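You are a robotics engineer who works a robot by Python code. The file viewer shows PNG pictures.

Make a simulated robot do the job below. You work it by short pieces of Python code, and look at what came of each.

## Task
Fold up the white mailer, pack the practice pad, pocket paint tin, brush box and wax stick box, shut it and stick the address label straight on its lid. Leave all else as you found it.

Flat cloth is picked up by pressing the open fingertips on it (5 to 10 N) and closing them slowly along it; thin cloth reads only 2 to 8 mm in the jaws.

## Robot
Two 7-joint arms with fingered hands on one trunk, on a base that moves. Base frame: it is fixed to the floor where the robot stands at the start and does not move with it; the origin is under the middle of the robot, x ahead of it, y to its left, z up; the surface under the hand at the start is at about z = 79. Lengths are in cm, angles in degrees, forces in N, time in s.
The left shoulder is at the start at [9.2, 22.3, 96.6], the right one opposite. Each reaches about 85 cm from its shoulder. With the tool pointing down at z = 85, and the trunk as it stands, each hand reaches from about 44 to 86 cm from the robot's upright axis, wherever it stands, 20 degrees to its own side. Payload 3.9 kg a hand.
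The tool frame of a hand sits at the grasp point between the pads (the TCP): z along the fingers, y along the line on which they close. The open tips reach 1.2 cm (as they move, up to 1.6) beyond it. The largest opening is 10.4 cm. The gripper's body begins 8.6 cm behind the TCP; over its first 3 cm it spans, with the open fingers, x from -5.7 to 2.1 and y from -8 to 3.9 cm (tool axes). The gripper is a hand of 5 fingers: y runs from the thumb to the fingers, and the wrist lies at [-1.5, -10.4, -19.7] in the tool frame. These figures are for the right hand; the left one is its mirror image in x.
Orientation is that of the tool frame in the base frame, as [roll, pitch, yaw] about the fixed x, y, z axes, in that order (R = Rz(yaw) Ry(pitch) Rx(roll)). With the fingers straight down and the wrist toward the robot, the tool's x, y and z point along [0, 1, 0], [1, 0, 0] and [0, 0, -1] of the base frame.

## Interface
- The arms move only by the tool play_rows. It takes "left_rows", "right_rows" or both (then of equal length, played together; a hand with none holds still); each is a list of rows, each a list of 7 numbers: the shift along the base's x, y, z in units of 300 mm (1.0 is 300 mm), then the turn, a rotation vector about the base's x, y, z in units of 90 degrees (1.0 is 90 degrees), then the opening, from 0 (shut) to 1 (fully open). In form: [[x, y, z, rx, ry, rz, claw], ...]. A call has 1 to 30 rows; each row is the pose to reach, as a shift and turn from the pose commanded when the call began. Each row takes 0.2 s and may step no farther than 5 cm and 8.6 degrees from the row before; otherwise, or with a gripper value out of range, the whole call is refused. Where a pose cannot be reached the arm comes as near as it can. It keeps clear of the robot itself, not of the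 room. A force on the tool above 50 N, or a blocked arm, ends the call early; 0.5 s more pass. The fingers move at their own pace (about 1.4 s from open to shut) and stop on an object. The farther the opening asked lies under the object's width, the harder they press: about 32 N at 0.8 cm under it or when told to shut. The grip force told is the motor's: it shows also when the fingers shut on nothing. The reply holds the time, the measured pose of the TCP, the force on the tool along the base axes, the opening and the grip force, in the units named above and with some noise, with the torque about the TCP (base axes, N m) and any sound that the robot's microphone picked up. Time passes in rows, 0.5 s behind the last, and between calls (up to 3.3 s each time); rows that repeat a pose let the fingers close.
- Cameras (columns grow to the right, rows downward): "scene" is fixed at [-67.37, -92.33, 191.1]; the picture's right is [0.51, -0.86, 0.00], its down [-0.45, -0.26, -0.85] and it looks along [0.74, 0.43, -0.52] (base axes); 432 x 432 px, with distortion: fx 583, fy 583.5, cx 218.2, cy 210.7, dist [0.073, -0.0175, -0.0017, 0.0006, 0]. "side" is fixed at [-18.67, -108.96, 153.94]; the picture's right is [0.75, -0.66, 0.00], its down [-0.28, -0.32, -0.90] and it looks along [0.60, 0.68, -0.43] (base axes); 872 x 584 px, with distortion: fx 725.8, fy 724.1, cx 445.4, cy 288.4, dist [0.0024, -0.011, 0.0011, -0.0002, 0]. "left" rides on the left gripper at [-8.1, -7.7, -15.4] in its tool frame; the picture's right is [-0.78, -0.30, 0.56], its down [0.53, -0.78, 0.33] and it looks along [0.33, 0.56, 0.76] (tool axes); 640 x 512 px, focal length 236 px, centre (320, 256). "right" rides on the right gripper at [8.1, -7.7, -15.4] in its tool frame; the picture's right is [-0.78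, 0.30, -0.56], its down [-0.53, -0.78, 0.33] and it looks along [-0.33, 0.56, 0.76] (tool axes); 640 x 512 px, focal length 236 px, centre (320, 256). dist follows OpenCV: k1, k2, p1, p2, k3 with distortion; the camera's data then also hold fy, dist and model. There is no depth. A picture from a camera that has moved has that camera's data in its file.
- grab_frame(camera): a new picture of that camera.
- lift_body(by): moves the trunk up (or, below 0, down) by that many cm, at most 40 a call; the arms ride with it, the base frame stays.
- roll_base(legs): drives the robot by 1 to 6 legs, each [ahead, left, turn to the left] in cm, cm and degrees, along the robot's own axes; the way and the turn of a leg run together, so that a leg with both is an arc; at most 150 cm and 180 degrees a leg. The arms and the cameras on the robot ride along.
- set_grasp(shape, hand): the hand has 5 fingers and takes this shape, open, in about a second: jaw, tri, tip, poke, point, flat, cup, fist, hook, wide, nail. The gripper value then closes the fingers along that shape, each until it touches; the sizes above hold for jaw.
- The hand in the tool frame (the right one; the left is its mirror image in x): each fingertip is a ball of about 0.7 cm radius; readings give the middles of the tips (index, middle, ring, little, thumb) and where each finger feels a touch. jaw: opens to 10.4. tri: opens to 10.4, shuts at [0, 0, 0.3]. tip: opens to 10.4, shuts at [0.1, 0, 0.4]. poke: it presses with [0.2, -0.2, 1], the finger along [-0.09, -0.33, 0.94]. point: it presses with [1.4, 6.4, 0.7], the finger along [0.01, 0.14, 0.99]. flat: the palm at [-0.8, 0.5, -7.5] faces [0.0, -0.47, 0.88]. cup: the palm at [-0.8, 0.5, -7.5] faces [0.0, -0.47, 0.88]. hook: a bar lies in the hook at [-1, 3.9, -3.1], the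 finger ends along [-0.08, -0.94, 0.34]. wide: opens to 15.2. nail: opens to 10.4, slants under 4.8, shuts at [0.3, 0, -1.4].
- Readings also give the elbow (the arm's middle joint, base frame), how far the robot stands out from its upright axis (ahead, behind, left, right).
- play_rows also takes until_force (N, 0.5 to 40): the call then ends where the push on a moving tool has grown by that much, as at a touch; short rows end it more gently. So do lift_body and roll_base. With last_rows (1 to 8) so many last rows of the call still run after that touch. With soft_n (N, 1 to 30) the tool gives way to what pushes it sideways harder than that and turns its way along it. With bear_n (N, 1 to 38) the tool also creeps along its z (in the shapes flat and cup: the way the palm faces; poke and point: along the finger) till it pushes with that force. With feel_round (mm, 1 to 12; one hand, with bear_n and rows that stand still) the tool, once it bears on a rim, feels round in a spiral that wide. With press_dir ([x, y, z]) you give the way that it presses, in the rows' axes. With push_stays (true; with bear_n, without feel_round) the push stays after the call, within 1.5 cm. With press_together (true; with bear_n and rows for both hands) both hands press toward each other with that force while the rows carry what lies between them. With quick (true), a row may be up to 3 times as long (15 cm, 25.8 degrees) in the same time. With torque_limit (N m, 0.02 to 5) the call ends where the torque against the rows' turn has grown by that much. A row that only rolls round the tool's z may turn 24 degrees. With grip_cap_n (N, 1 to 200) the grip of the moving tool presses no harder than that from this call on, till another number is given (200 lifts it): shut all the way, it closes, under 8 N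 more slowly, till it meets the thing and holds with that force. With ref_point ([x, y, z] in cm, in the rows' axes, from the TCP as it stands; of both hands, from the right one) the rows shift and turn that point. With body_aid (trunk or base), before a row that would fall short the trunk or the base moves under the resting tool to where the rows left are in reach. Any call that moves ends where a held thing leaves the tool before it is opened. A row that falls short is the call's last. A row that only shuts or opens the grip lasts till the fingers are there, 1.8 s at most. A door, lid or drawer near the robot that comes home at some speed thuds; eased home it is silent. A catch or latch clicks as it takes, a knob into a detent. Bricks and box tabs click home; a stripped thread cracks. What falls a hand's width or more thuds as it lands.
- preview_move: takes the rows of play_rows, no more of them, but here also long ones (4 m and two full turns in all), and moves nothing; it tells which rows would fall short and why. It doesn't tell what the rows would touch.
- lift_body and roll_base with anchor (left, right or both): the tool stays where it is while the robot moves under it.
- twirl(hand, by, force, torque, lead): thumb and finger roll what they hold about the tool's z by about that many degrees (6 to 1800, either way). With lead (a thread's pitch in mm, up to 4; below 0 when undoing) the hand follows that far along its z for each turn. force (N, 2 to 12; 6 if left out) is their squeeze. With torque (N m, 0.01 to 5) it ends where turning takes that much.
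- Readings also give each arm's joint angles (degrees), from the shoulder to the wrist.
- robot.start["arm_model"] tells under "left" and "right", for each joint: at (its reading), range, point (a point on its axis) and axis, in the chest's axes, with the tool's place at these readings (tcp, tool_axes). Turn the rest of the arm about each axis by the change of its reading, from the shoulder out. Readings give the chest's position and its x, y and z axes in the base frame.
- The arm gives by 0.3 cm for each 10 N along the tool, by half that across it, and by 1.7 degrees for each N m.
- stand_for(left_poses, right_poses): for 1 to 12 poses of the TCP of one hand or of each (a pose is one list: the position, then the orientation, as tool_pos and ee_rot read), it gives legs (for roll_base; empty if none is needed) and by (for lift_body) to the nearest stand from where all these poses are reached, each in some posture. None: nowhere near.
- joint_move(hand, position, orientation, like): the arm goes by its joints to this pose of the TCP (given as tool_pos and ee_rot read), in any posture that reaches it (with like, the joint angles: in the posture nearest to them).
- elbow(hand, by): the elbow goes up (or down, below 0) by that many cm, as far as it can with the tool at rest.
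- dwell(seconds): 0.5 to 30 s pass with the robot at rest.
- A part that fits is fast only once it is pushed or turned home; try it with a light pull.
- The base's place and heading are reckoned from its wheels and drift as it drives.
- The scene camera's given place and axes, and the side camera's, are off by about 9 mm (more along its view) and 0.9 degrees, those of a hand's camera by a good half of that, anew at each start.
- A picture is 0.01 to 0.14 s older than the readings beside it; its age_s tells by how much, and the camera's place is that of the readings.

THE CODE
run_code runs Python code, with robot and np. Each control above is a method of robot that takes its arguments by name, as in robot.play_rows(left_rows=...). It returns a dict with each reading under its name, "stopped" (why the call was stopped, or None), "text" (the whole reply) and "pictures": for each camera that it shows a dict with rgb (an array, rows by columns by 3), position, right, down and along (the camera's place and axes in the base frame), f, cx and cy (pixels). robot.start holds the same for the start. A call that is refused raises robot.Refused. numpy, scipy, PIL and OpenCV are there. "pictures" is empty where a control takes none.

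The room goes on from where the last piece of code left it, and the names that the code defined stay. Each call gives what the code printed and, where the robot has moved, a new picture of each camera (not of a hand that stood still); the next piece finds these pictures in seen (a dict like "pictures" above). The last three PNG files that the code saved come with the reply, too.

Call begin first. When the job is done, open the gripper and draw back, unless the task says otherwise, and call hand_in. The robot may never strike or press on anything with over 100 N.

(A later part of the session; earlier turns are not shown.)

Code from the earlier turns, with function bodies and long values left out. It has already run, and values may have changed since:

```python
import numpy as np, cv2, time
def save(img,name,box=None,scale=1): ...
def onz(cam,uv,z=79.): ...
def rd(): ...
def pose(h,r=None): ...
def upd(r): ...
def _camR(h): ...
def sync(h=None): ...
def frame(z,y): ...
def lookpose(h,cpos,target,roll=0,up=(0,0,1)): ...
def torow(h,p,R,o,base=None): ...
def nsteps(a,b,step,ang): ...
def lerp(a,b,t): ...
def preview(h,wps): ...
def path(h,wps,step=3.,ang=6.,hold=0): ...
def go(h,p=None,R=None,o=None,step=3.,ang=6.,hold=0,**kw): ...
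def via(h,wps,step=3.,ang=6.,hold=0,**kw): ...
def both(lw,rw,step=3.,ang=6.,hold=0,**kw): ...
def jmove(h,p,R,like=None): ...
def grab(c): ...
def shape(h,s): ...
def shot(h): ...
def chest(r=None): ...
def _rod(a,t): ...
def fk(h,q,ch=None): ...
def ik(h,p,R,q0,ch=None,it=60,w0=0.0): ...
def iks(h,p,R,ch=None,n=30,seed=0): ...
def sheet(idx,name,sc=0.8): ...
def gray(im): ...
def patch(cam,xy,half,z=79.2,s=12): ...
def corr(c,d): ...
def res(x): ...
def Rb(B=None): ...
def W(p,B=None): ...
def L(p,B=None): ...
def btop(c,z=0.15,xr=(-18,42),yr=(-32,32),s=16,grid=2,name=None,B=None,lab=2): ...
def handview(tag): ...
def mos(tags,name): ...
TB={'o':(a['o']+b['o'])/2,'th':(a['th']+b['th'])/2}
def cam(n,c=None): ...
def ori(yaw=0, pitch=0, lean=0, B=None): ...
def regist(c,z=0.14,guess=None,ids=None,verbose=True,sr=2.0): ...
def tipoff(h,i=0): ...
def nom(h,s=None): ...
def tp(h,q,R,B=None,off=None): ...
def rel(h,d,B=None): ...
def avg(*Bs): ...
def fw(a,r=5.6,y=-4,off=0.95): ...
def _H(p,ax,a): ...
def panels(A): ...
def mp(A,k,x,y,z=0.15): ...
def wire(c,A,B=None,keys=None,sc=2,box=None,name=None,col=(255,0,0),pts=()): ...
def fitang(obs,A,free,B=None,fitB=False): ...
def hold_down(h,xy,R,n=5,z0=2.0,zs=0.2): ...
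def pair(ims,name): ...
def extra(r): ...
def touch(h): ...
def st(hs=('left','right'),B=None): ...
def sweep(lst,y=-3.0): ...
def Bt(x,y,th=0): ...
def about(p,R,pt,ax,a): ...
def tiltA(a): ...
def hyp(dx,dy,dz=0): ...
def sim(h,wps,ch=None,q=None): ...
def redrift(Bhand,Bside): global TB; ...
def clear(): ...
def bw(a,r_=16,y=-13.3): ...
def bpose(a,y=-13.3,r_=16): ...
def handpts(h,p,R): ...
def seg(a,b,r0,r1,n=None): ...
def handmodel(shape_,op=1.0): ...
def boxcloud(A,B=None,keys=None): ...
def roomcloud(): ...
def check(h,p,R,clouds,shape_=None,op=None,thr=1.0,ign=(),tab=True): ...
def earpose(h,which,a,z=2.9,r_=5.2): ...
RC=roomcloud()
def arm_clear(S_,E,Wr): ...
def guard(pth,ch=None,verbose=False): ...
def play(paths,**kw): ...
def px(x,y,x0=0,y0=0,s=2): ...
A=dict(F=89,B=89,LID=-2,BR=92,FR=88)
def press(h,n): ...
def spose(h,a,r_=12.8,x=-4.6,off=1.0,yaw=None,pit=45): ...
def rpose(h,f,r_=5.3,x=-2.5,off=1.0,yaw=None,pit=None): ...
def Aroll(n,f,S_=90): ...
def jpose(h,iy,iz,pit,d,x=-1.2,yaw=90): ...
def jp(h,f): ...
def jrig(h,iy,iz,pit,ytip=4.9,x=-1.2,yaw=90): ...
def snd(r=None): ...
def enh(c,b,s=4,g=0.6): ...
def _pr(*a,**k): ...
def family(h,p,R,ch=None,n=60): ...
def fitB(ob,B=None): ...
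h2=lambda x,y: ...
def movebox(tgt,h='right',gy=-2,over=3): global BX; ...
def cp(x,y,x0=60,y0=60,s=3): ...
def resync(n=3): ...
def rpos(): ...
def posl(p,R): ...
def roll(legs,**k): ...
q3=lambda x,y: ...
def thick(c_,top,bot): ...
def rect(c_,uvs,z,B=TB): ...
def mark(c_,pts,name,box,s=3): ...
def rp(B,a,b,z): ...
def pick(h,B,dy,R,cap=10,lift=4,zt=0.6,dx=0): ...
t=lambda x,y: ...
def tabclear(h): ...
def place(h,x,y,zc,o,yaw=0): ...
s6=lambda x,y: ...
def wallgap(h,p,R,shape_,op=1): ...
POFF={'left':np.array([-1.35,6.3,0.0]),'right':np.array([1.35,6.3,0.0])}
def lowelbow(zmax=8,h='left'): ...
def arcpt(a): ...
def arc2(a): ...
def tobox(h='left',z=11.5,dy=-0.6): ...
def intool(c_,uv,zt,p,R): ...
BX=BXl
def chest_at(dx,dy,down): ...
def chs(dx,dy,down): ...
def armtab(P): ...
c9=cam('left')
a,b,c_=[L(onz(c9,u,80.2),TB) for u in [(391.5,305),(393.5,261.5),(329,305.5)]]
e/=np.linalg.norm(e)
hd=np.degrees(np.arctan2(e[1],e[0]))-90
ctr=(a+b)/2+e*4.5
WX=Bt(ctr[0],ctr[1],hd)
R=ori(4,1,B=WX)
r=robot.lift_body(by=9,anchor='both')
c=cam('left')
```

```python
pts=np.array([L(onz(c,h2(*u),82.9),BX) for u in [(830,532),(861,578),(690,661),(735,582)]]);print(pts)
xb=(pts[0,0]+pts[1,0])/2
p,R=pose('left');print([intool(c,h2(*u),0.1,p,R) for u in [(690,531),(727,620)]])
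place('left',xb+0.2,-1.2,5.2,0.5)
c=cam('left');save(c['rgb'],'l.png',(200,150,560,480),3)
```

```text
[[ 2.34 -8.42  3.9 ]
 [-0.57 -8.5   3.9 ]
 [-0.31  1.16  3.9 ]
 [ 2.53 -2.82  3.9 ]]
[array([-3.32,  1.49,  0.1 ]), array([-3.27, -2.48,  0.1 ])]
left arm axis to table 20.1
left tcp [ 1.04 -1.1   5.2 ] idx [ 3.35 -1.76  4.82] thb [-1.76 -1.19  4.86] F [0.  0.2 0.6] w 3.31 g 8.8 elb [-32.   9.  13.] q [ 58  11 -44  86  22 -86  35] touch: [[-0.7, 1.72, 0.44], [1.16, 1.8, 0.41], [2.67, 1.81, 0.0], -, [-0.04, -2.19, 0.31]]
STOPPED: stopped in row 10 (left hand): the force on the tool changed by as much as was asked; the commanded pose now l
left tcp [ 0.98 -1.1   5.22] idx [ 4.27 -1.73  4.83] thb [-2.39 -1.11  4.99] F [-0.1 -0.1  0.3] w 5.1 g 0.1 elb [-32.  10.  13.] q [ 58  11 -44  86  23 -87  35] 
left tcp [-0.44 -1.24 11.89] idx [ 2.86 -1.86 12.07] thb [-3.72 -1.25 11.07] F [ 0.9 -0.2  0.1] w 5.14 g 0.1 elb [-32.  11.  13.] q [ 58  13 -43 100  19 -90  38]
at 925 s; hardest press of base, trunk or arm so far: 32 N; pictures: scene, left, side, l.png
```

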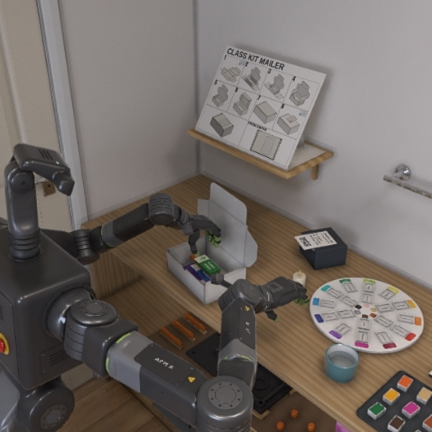

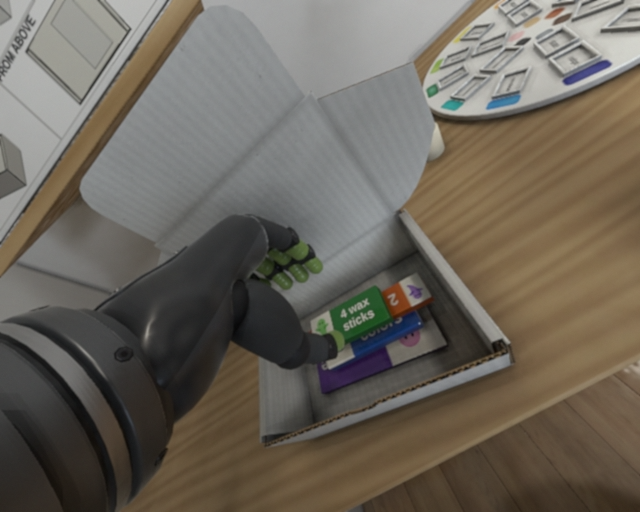

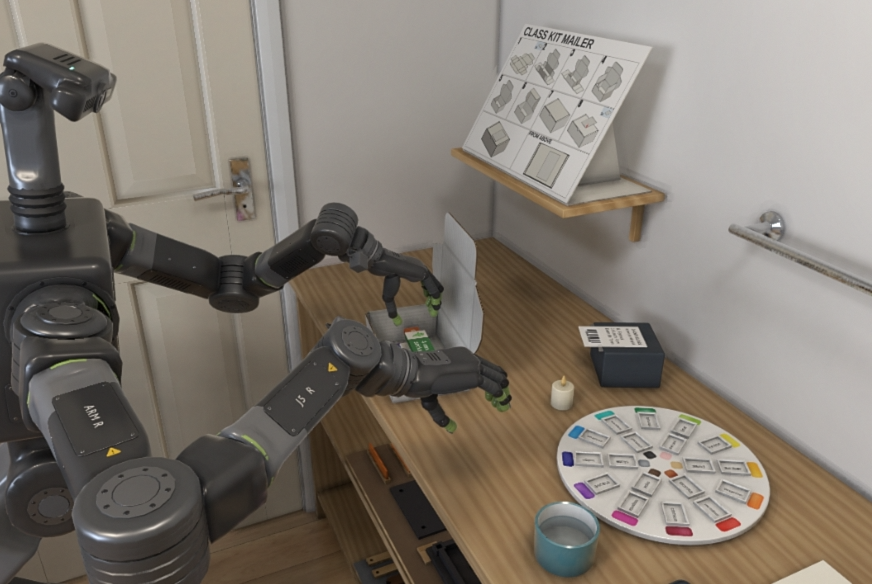

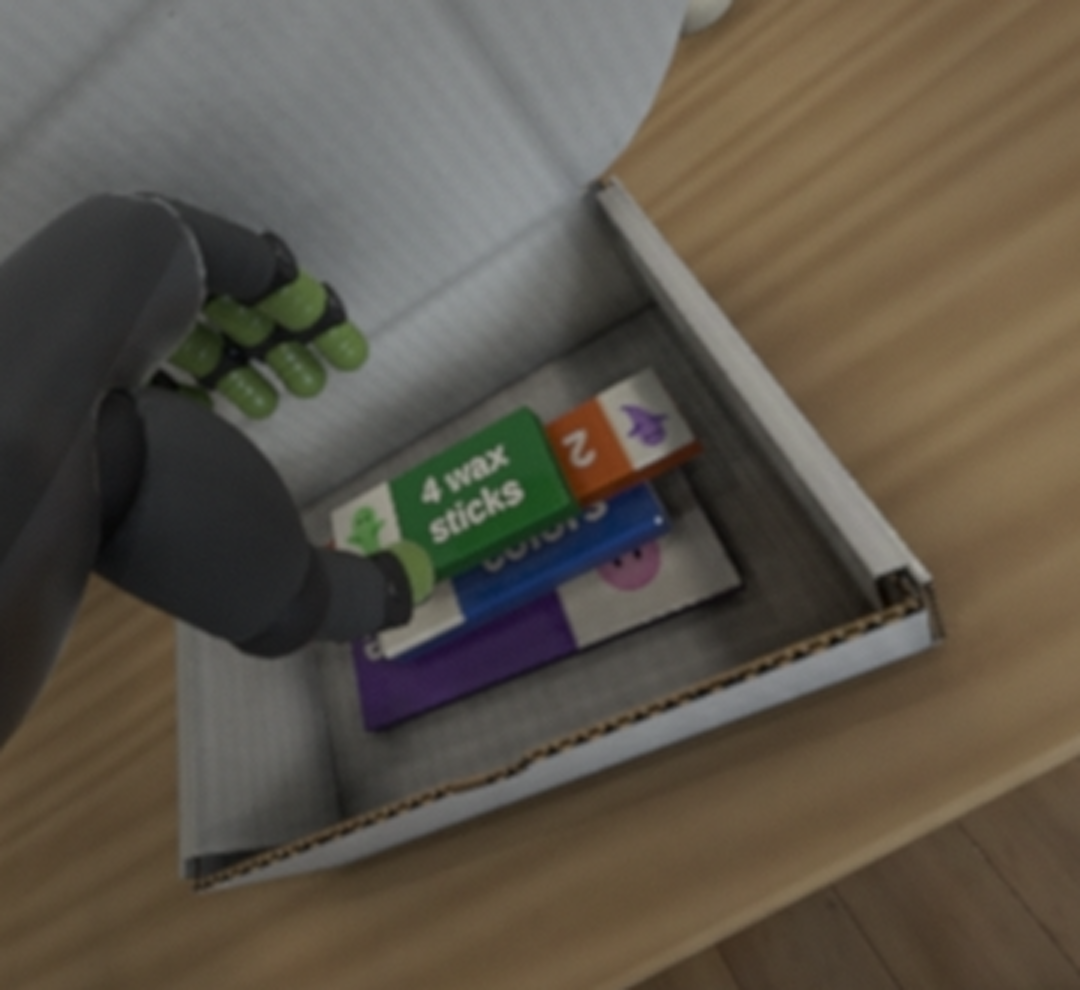

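```python
BX=fitB([(c,(262.5,440),(-7.35,11.0,7.45)),(c,cp(931,575,200,150),(-7.35,-11.0,7.45)),(c,cp(613,178,200,150),(7.2,-11.0,7.45)),(c,cp(942,634,200,150),(-7.35,-11,0.1))])
print('wax',[L(onz(c,cp(*u,200,150),84.3),BX)[:2] for u in [(530,407),(570,505),(331,512)]])
HX,HZ=7.15,7.25
def flappt(h,psi,de,s,d,off=0.85):
    sg=-1 if h=='right' else 1;ps,dl=np.radians([psi,de])
    u=np.array([-np.sin(ps),0,np.cos(ps)]);n=np.array([-np.cos(ps),0,-np.sin(ps)]);y=np.array([0,sg,0.])
    return np.array([HX,0,HZ])+s*u+9.8*y+d*(y*np.cos(dl)+n*np.sin(dl))+off*(y*np.sin(dl)-n*np.cos(dl))
def lean(de): return np.interp(de,[-30,0,20,38,60,80,100],[-3,-3,9,14,10,3,-2])
def fpose(h,de,psi=None,s=6.3,d=4.9,yaw=None,pit=38):
    sg=-1 if h=='right' else 1
    psi=lean(de) if psi is None else psi
    yaw=np.interp(de,[0,90],[68,52]) if yaw is None else yaw
    return tp(h,flappt(h,psi,de,s,d),ori(-sg*yaw,pit),off=POFF[h])
def Alid(psi,dl=0,dr=0,tk=0):
    a=dict(A);a.update(LID=psi+(90-a['B']),DL=dl,DR=dr,TK=tk);return a
for h in('right','left'):
    ws=[fpose(h,de) for de in(-22,0,38,70,98)]
    q=sim(h,ws)
    for de,w in zip((-22,0,38,70,98),ws):
        a=Alid(lean(de),**{('dr' if h=='right' else 'dl'):max(de,0)})
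        cl=boxcloud(a);cl.update(RC)
        print(de,check(h,*w,cl,shape_='point'))
```

```text
shift [ 0.2  -0.32  0.35] res [-4.   0.5 -0.9 -0.7  0.5 -2.1  1.3  0.7]
table [ -3.32 -12.81   0.  ] -8.8
wax [array([ 2.1, -4.4]), array([-1.66, -4.27]), array([2.45, 4.47])]
  right [ 106.   33. -141.   63.   47.   44.   56.] err 0.01 elb [-31. -57.  35.] wr [ -6. -51.  19.]
  right [ 107.   36. -140.   69.   47.   41.   53.] err 0.0 elb [-32. -58.  35.] wr [ -8. -52.  19.]
  right [ 106.   49. -130.   92.   57.   22.   34.] err 0.01 elb [-37. -64.  34.] wr [-15. -49.  18.]
  right [ 81.  55. -94. 101.  72.  -1.   7.] err 0.03 elb [-40. -66.  26.] wr [-18. -46.  18.]
  right [ 60.  50. -65. 104.  51. -17.  17.] err 0.01 elb [-41. -64.  19.] wr [-19. -42.  19.]
-22 ['thb-BR 0.1', 'thb-SR -0.1']
0 ['idx-BR 0.9', 'idx-SR 0.8', 'thb-BR -0.1', 'thb-SR -0.4']
38 ['idx-BR 1.0', 'idx-SR 0.5', 'oth-BR 0.9', 'oth-SR 0.6', 'thb-FR 0.5', 'thb-BR -0.3', 'thb-SR -0.6']
70 ['oth-FR 0.9', 'oth-BR -0.6', 'oth-SR -0.7', 'thb-FR -0.6', 'thb-SR -0.7']
98 ['oth-FR -0.6', 'oth-BR -0.6', 'oth-SR -0.6', 'oth-DR 0.6', 'thb-FR -1.2', 'thb-SR -0.9']
  left [ 77.  21. -27.  17. 106. -82. -94.] err 4.04 elb [-28.  14.  27.] wr [ 0. 23. 20.]
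  left [ 77.  22. -27.  17. 107. -85. -94.] err 3.14 elb [-28.  14.  27.] wr [ 0. 24. 20.]
  left [ 62.  30. -24.  42. 110. -79. -82.] err 0.02 elb [-34.  20.  17.] wr [-4. 26. 18.]
  left [ 52.  34. -22.  63. 109. -68. -70.] err 0.01 elb [-38.  23.  14.] wr [-8. 23. 18.]
  left [ 48.  35. -23.  72. 105. -60. -63.] err 0.01 elb [-39.  23.  13.] wr [-9. 20. 19.]
-22 ['thb-BL 0.1', 'thb-SL -0.1']
0 ['idx-BL 0.9', 'idx-SL 0.8', 'thb-BL -0.1', 'thb-SL -0.4']
38 ['idx-BL 1.0', 'idx-SL 0.5', 'oth-BL 0.9', 'oth-SL 0.6', 'thb-FL 0.5', 'thb-BL -0.3', 'thb-SL -0.6']
70 ['oth-FL 0.9', 'oth-BL -0.6', 'oth-SL -0.7', 'thb-FL -0.6', 'thb-SL -0.7']
98 ['oth-FL -0.6', 'oth-BL -0.6', 'oth-SL -0.6', 'oth-DL 0.6', 'thb-FL -1.2', 'thb-SL -0.9']
at 925 s; hardest press of base, trunk or arm so far: 32 N; pictures: none, as the robot has not moved
```

```python
a_=Alid(-3);cl=boxcloud(a_)
for k in('SR','BR','DR','LID'):print(k,L(cl[k],BX).min(0),L(cl[k],BX).max(0))
p,R=fpose('right',0);print(L(p,BX),L(p+R.apply(POFF['right']),BX),lean(0))
M=handmodel('point',1)
for k,S_ in M.items():
    t_=L(p+R.apply(S_[:,:3]),BX);print(k,t_.min(0),t_.max(0),S_[:,3].max())
```

```text
SR [ -7.35 -18.05   7.25] [  7.2  -18.05  14.55]
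BR [  0.4  -17.7    7.55] [  7.1  -17.7   14.25]
DR [ 14.26 -16.05  14.38] [14.94 -9.8  27.46]
LID [14.24 -9.8  14.08] [14.97  9.8  28.06]
[  7.72 -19.81   9.62] [  8.33 -14.7   13.5 ] -3.0
itip [  7.97 -15.85  13.5 ] [  8.37 -14.72  14.71] 0.8
idx [  6.12 -21.89  14.71] [  7.97 -15.85  18.05] 1.0
oth [  7.25 -25.63  11.82] [ 11.81 -19.98  18.05] 1.0
thb [  3.82 -26.79  13.06] [  6.31 -18.23  15.22] 1.5
palm [  4.3  -30.38  16.22] [ 10.37 -22.89  17.75] 2.0
wrist [  1.5  -39.21  17.04] [  3.85 -33.4   18.74] 4.7
cam [ -6.4  -34.79  17.23] [  1.67 -32.07  17.3 ] 2.7
at 925 s; hardest press of base, trunk or arm so far: 32 N; pictures: none, as the robot has not moved
```

```python
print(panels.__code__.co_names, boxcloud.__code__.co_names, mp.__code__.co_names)
HZ=0.15
LHX,LHZ=7.15,7.3
def flappt(h,psi,de,s,d,off=0.85):
    sg=-1 if h=='right' else 1;ps,dl=np.radians([psi,de])
    u=np.array([-np.sin(ps),0,np.cos(ps)]);n=np.array([-np.cos(ps),0,-np.sin(ps)]);y=np.array([0,sg,0.])
    return np.array([LHX,0,LHZ])+s*u+9.8*y+d*(y*np.cos(dl)+n*np.sin(dl))+off*(y*np.sin(dl)-n*np.cos(dl))
cl=boxcloud(Alid(-3))
for k in('SR','BR','DR','LID','IR','TR'):print(k,L(cl[k],BX).min(0),L(cl[k],BX).max(0))
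def fpose(h,de,psi=None,s=6.3,d=4.9,yaw=None,pit=36):
    sg=-1 if h=='right' else 1
    psi=lean(de) if psi is None else psi
    yaw=np.interp(de,[0,90],[64,50]) if yaw is None else yaw
    return tp(h,flappt(h,psi,de,s,d),ori(-sg*yaw,pit),off=POFF[h])
for h in('right','left'):
    for de in(-24,0,20,38,70,98):
        a_=Alid(lean(de),**{('dr' if h=='right' else 'dl'):max(de,0)})
        cl=boxcloud(a_);cl.update(RC)
        print(de,check(h,*fpose(h,de),cl,shape_='point'))
c=cam('left');wire(c,Alid(-3),BX,name='w.png',sc=2,keys=['F','B','IL','IR','TL','TR','LID','DR','DL','TK'])
```

```text
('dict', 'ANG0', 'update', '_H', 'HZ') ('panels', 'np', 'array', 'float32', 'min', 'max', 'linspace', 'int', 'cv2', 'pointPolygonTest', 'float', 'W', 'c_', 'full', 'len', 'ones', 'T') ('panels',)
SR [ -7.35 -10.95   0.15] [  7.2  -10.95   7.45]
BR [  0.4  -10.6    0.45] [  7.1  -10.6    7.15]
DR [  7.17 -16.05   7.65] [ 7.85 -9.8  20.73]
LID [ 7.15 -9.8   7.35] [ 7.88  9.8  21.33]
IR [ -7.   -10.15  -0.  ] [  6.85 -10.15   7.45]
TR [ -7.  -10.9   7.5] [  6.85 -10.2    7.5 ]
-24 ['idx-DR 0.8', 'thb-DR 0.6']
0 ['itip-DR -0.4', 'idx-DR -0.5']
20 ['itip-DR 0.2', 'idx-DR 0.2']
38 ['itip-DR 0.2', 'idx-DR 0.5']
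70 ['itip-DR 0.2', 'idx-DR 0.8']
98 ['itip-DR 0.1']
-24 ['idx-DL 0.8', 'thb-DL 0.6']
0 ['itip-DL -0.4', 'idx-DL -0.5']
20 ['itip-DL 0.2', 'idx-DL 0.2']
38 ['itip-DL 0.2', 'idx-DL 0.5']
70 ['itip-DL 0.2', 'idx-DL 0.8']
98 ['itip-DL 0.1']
at 925 s; hardest press of base, trunk or arm so far: 32 N; pictures: w.png
```

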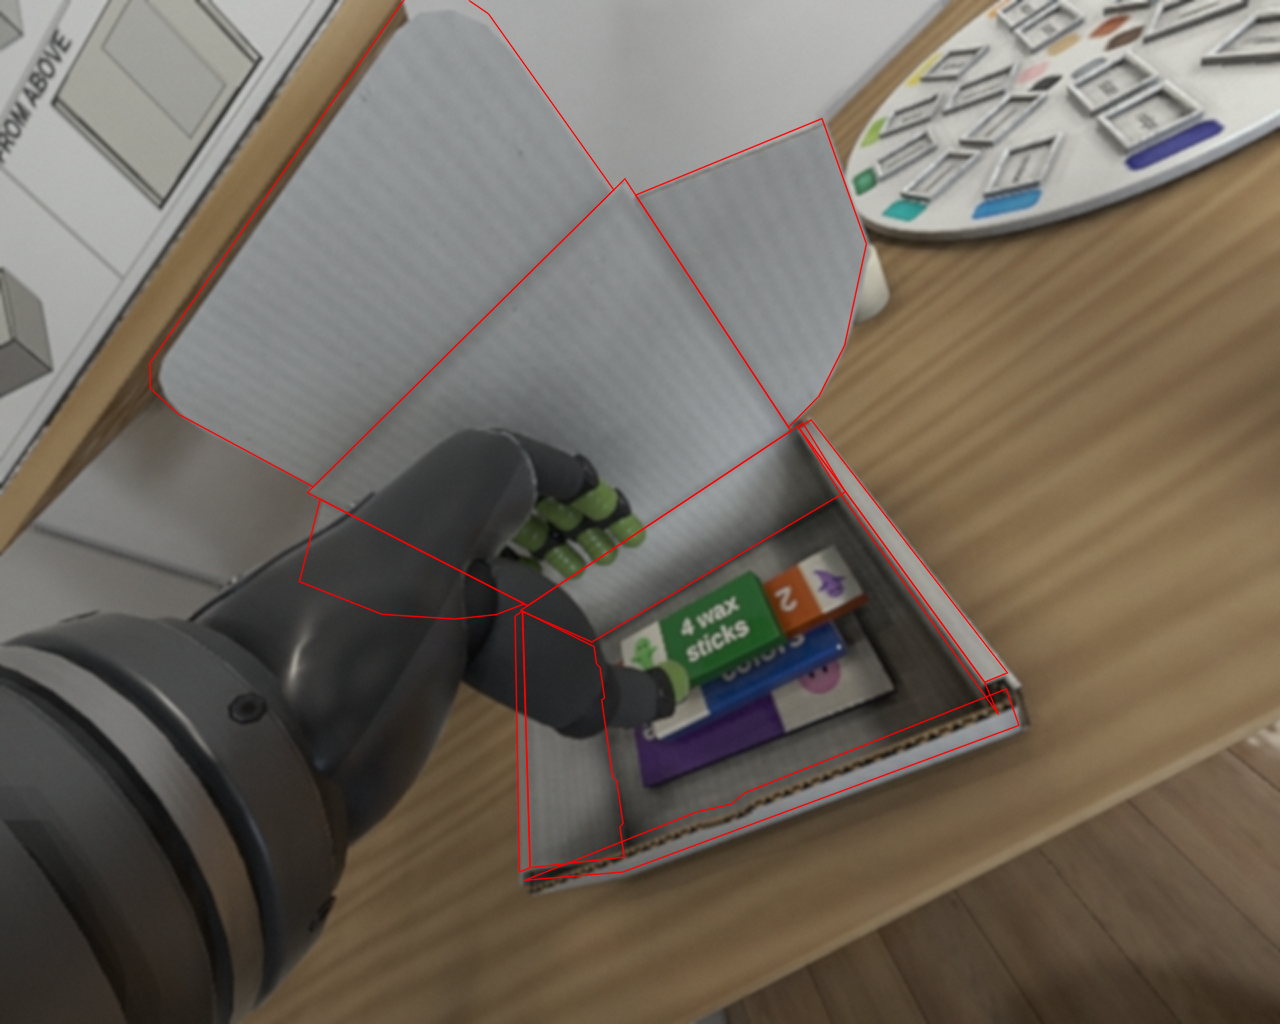

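```python
go('left',W([-5,1,13],BX),ori(-8,6),step=2)
shape('left','point')
Rh=ori(-8,2)
print(check('left',*tp('left',[0.6,0,6.0],Rh,off=POFF['left']),boxcloud(Alid(15))))
hold_down('left',[0.6,0.0],Rh,n=11,z0=7.6,zs=5.2)
shape('right','point')
w0=fpose('right',-24)
w1=tp('right',[-2,-27,16],ori(35,30),off=POFF['right']);w2=tp('right',[9.6,-20,14],ori(62,36),off=POFF['right'])
sim('right',[w1,w2,w0]+[fpose('right',de) for de in (0,38,70,98)])
print(preview('right',[w1,w2,w0]+[fpose('right',de) for de in (0,38,70,98)])['text'][:100])
```

```text
[]
left tcp [-5.75  2.19  5.12] idx [0.31 0.02 5.44] thb [-3.11  0.08  7.99] F [-0.7  0.5 10. ] w 0.0 g 0.1 elb [-37.  16.  10.] q [ 49  22 -41 106  27 -86  32] touch: [[-1.49, 6.31, 0.45], -, -, -, -]
  right [ 76.  81. -83. 125.  33. -23.  52.] err 0.02 elb [-53. -72.  29.] wr [-30. -52.  25.]
  right [ 112.   41. -145.   72.   49.   39.   53.] err 0.02 elb [-34. -60.  37.] wr [-10. -56.  20.]
  right [ 108.   34. -142.   69.   51.   37.   53.] err 0.02 elb [-32. -57.  36.] wr [ -7. -50.  20.]
  right [ 110.   37. -142.   75.   52.   35.   50.] err 0.0 elb [-33. -59.  37.] wr [ -9. -51.  20.]
  right [ 105.   50. -127.   95.   63.   15.   28.] err 0.03 elb [-37. -64.  34.] wr [-16. -48.  19.]
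  right [ 71.  55. -80. 103.  60. -11.  15.] err 0.03 elb [-41. -66.  23.] wr [-19. -45.  19.]
  right [ 61.  50. -66. 105.  45. -21.  25.] err 0.01 elb [-40. -64.  19.] wr [-20. -42.  20.]
every row is in reach
right fingertips at the last pose, as now bent (base frame): [[55.1, -26.7, 93.2], [47.9, -32.5, 92.9], [48.0, -34.0, 93.1], [48.4, -35.4, 93.6], [51.0, -28.0, 93.3]]
every row is in reach
right fingertips at the last pose, as now bent (base frame): [[55.1, -26.7, 93
at 936 s; hardest press of base, trunk or arm so far: 32 N; pictures: scene, right, left, side
```

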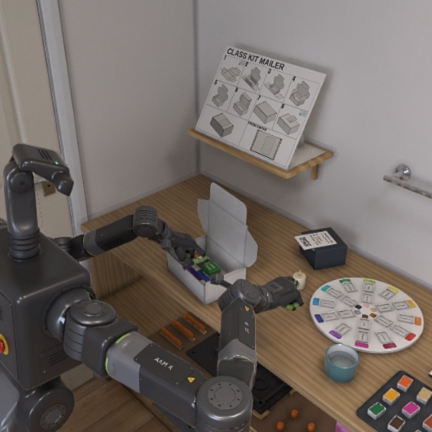

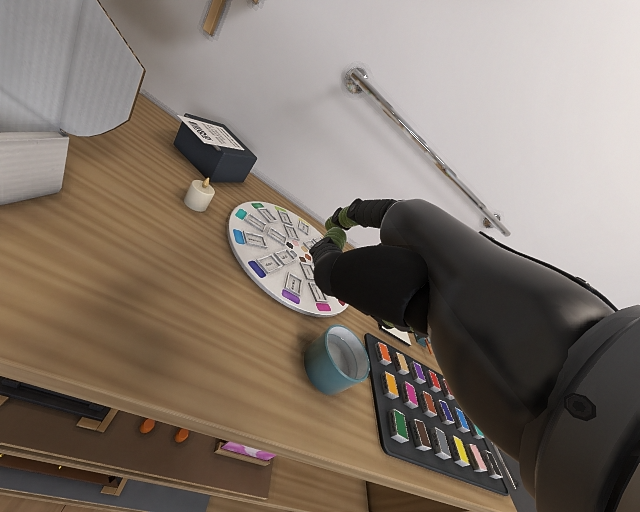

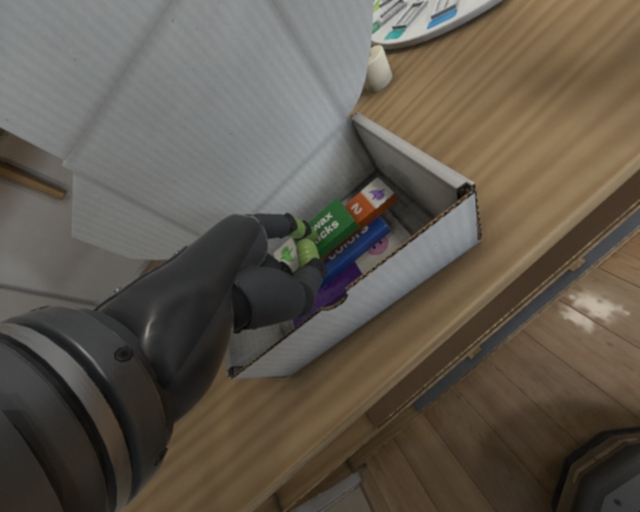

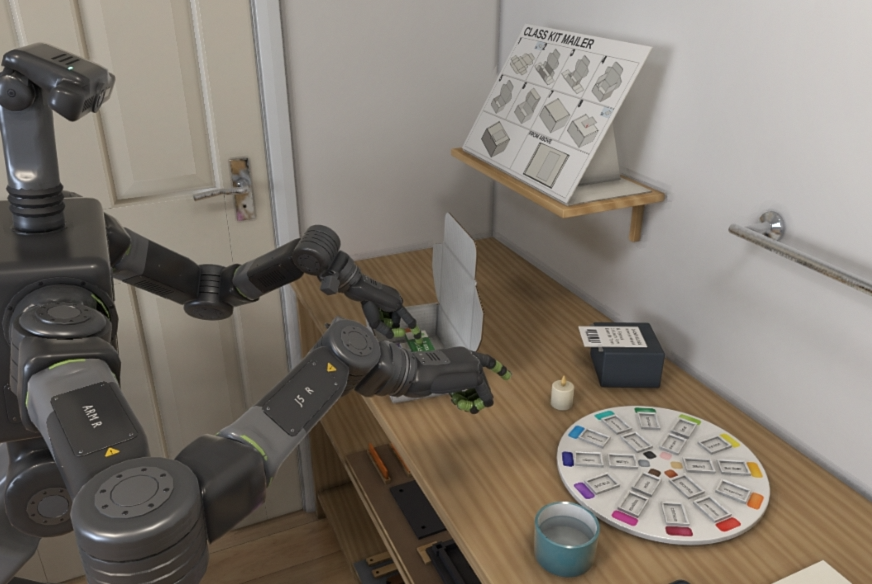

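```python
via('right',[w1,w2],step=2,ang=5);st(['right'],BX)
via('right',[w0],step=1);st(['right'],BX)
via('right',[fpose('right',de) for de in range(-16,46,6)],step=0.5,ang=2,hold=2)
st(['right','left'],BX)
c=cam('right');wire(c,Alid(lean(44),dr=44),BX,name='w.png',sc=2,keys=['F','B','TR','LID','DR','TK'])
```

```text
right tcp [  8.4  -25.33  10.33] idx [  9.57 -20.29  13.97] thb [  7.35 -23.8   14.35] F [-1.   1.3  0.1] w 9.61 g 0.1 elb [-39. -64.  22.] q [ 68  50 -64  73 136 -37 -69] 
right tcp [  9.29 -19.16   9.78] idx [ 10.3  -14.09  13.41] thb [  8.18 -17.66  13.8 ] F [-0.   0.8 -1. ] w 9.61 g 0.0 elb [-36. -61.  22.] q [ 70  43 -68  70 133 -34 -67] 
right tcp [  1.22 -19.     9.06] idx [  2.82 -14.09  12.7 ] thb [  0.3  -17.39  13.08] F [ 2.2 -1.5  1. ] w 9.61 g 0.0 elb [-40. -66.  25.] q [ 76  57 -85  98 120  -9 -44] touch: [[1.93, 6.41, 0.13], -, -, -, -]
left tcp [-5.62  2.13  5.16] idx [ 0.5  -0.03  5.6 ] thb [-2.99  0.02  8.04] F [ 0.   0.1 10.8] w 0.0 g 0.1 elb [-36.  16.  10.] q [ 49  22 -41 106  27 -86  32] touch: [[-1.5, 6.44, 0.49], -, -, -, -]
at 946 s; hardest press of base, trunk or arm so far: 32 N; pictures: scene, right, side, w.png
```

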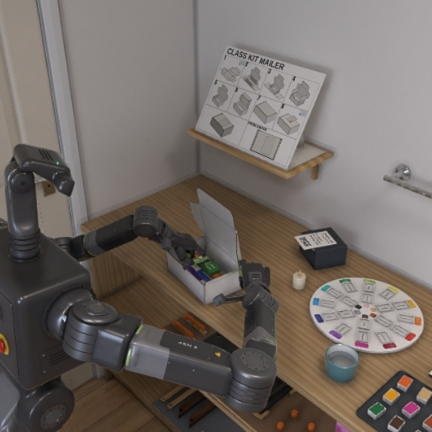

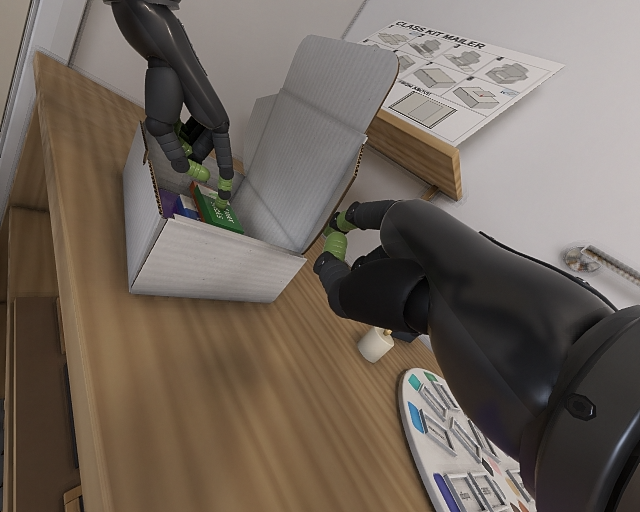

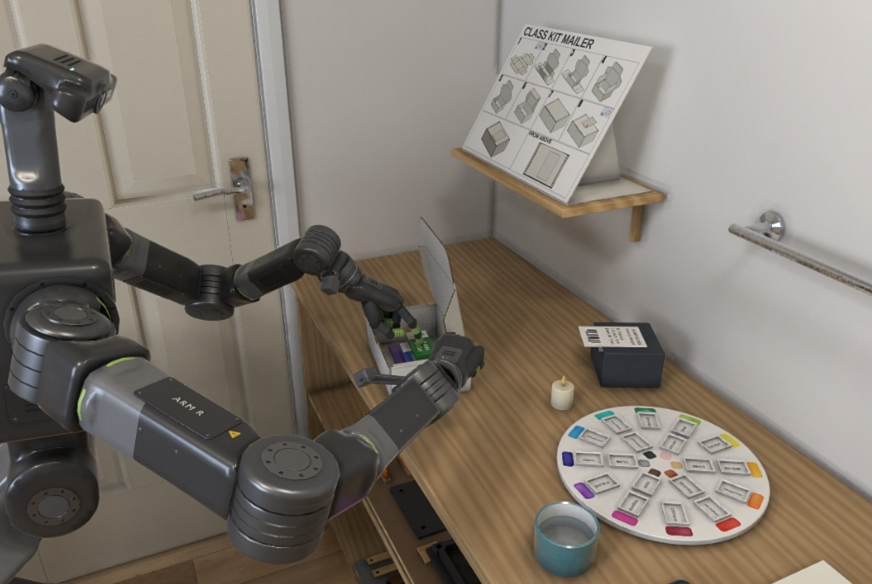

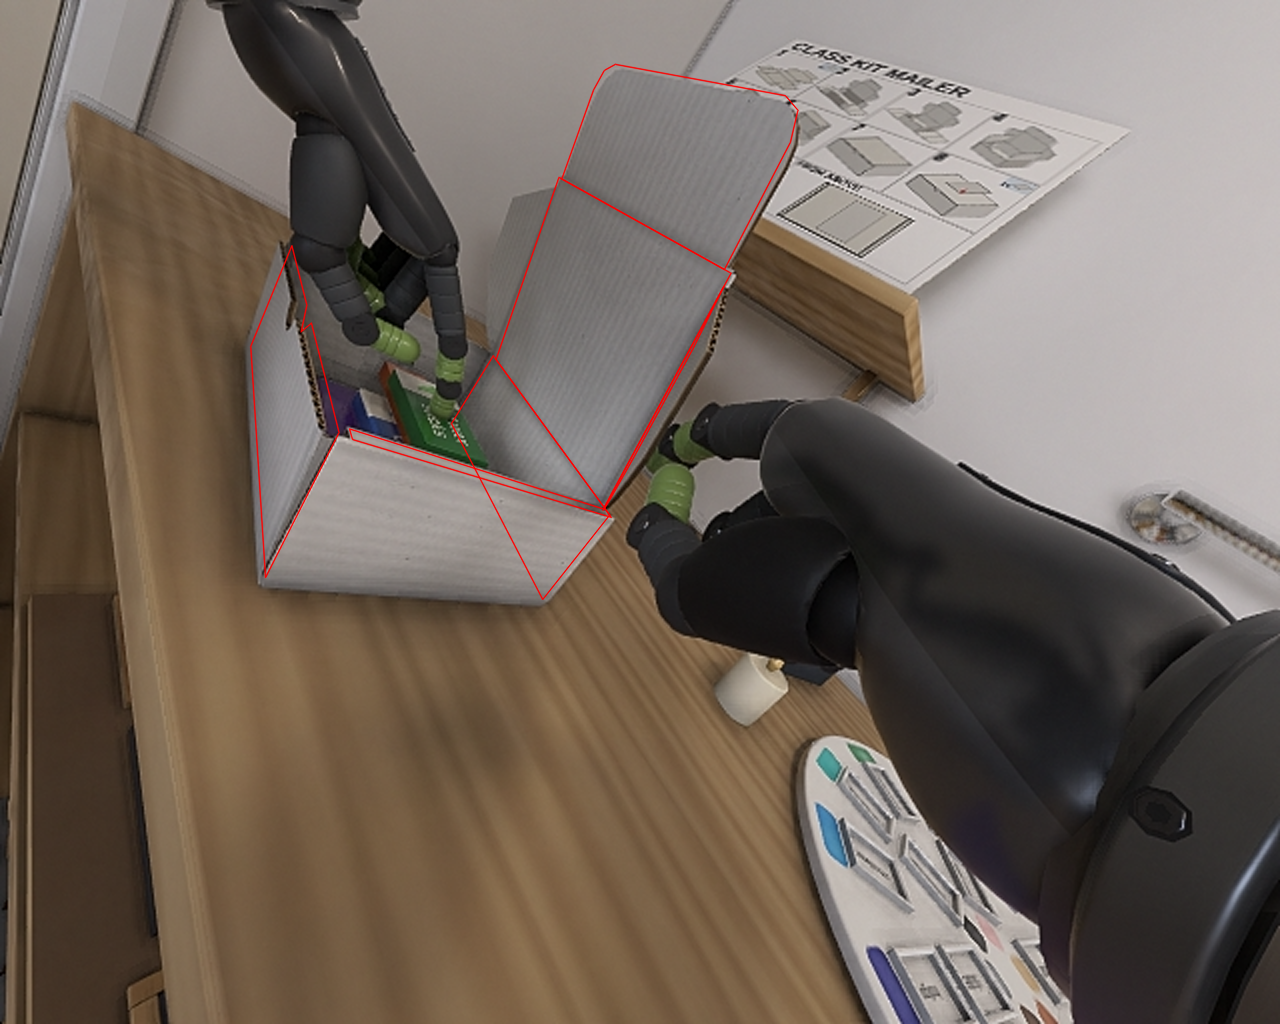

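```python
via('right',[fpose('right',de) for de in range(50,99,6)],step=0.45,ang=2,hold=3)
st(['right','left'],BX)
c=cam('right');wire(c,Alid(lean(98),dr=98),BX,name='w.png',sc=2,keys=['F','B','TR','LID','DR','TK'])
c=cam('left');wire(c,Alid(lean(98),dr=98),BX,name='l.png',sc=2,keys=['F','B','TR','LID','DR','TK'])
```

```text
right tcp [  0.12 -14.84  10.16] idx [  2.29 -10.09  13.89] thb [ -0.6  -13.12  14.18] F [-0.2 -1.8 -0.8] w 0.0 g 0.0 elb [-36. -62.  35.] q [ 107   47 -128  107  140   20  -44] touch: [[1.99, 6.86, 0.48], -, -, -, -]
left tcp [-5.61  2.13  5.14] idx [ 0.43 -0.17  5.66] thb [-2.98  0.02  8.02] F [ 0.   0.1 10.2] w 9.62 g 0.0 elb [-37.  16.  10.] q [ 49  22 -42 106  27 -86  32] touch: [[-1.62, 6.57, 0.51], -, -, -, -]
at 951 s; hardest press of base, trunk or arm so far: 32 N; pictures: scene, right, left, side, w.png, l.png
```

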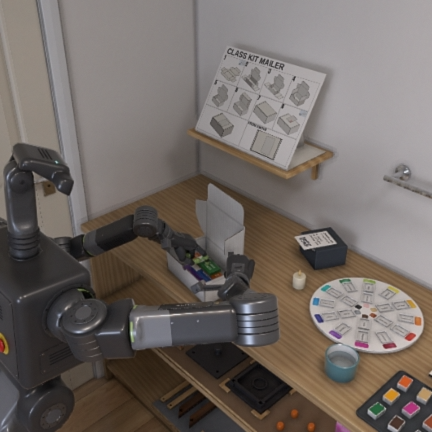

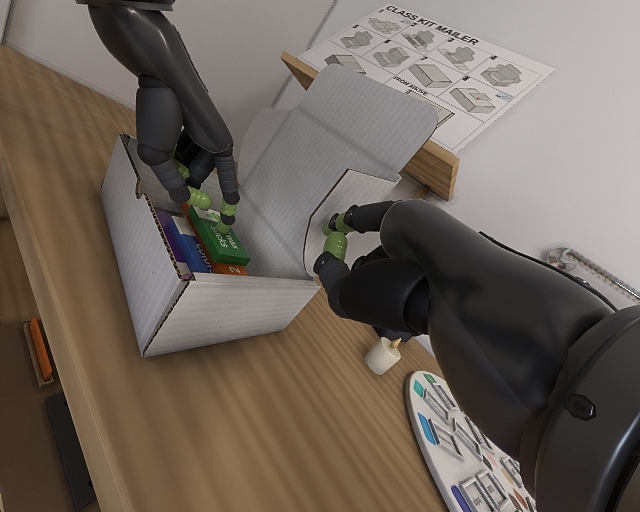

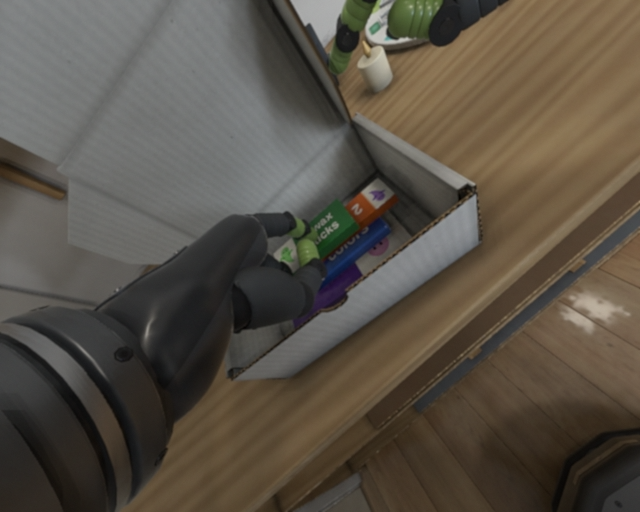

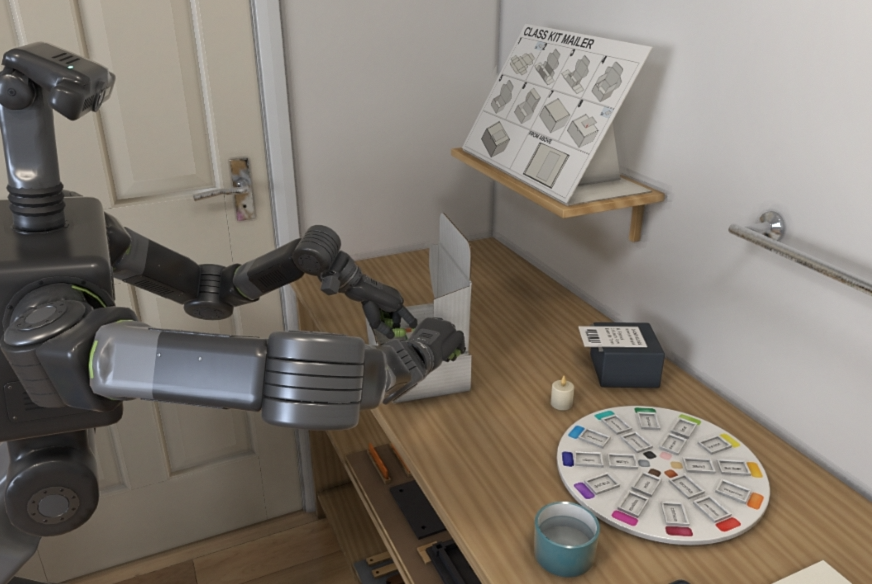

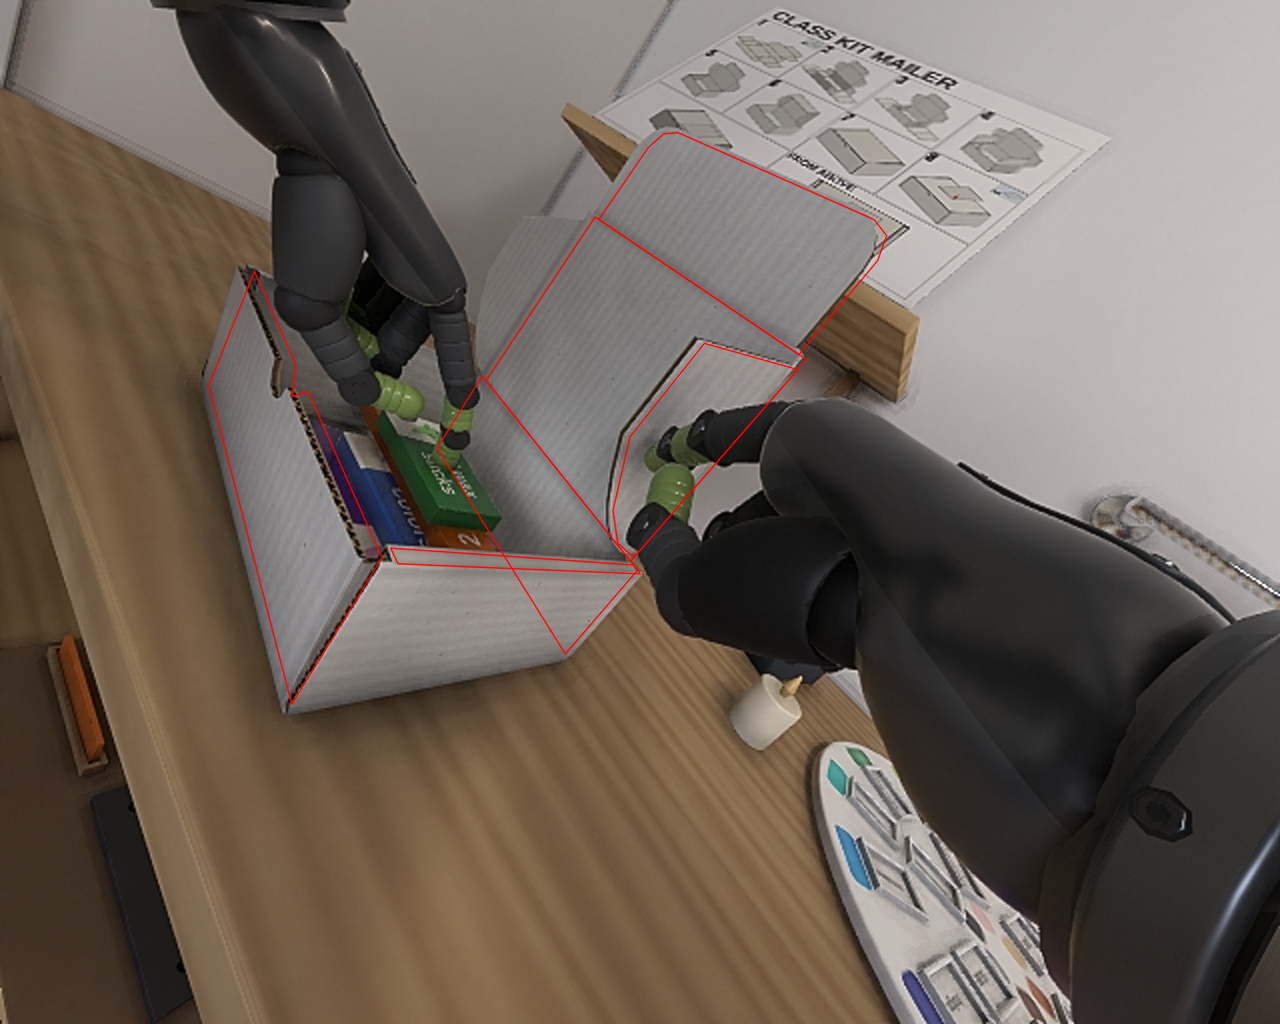

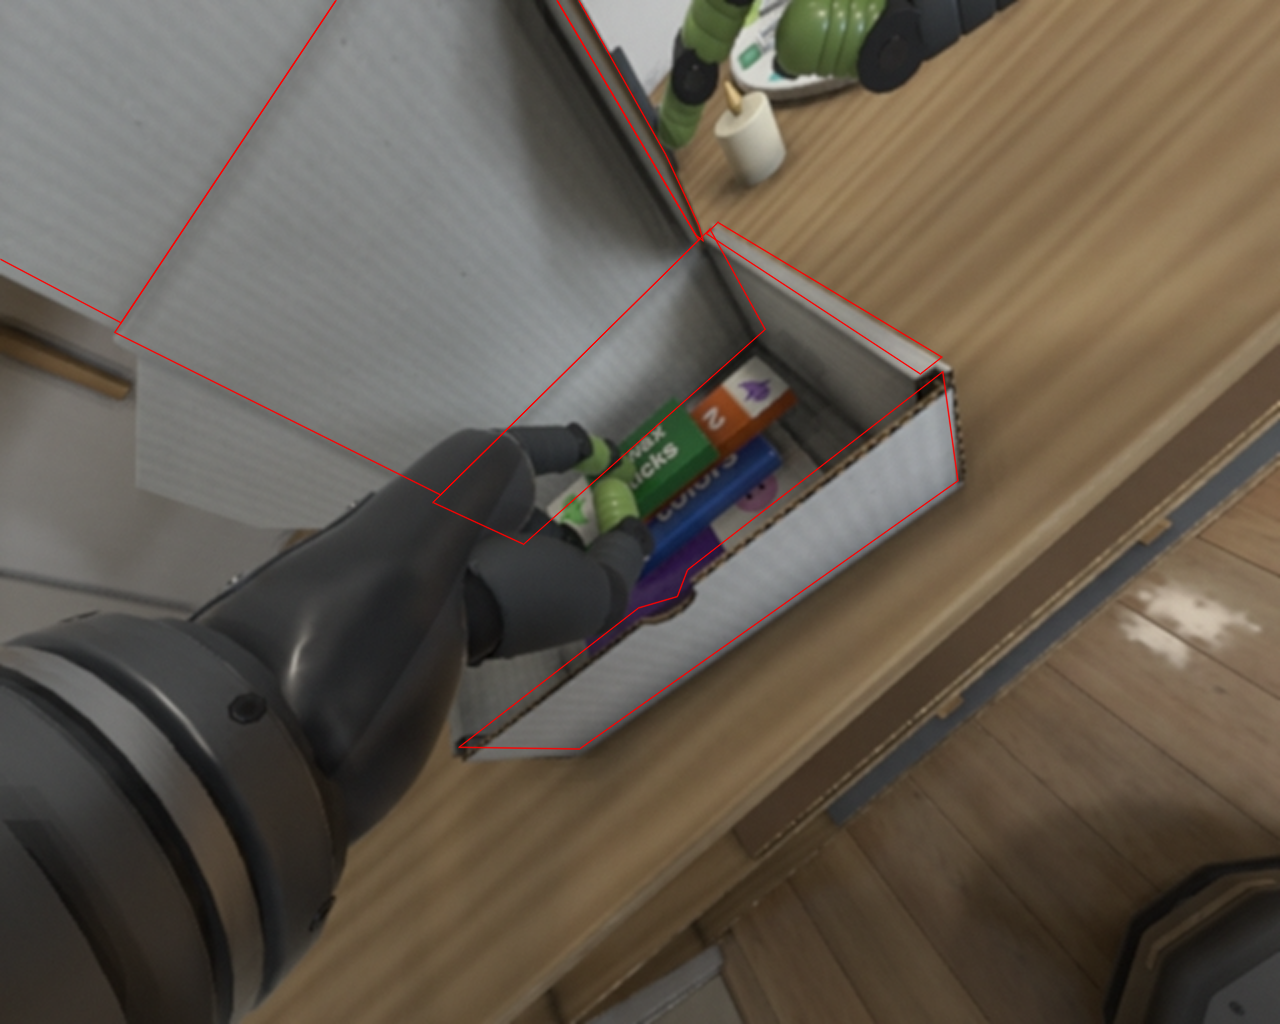

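```python
via('right',[fpose('right',de,psi=min(lean(de),3)) for de in (88,76,64,52,40)],step=0.6,ang=3,hold=1);st(['right'],BX)
w=tp('right',[4,-19,14.5],ori(62,30),off=POFF['right']);via('right',[w],step=1.5,hold=1);st(['right'],BX)
c=cam('right');wire(c,Alid(-2,dr=62),BX,name='w.png',sc=2,keys=['F','B','TR','LID','DR','TK'])
ws=[tp('right',[0,-20,15],ori(50,18),off=POFF['right']),tp('right',[-2,-18,15],ori(25,8),off=POFF['right'])]
sim('right',ws)
```

```text
right tcp [  2.77 -19.18   9.9 ] idx [  4.23 -14.15  13.58] thb [  1.82 -17.56  13.91] F [-0.4  0.2 -0.4] w 9.59 g 0.0 elb [-40. -66.  24.] q [ 74  55 -81  95 122 -13 -47] 
right tcp [  2.71 -24.66  11.43] idx [  3.96 -19.24  14.61] thb [  1.83 -22.78  15.34] F [-0.2  1.1  0.6] w 9.59 g 0.0 elb [-42. -67.  25.] q [ 74  59 -74  91 126 -30 -52] 
  right [ 97.  65. -97. 110.  83. -29.   7.] err 0.01 elb [-44. -69.  32.] wr [-21. -49.  29.]
  right [100.  55. -95. 124.  53. -63.  62.] err 0.02 elb [-39. -66.  33.] wr [-26. -38.  32.]
at 955 s; hardest press of base, trunk or arm so far: 32 N; pictures: scene, right, left, side, w.png
```

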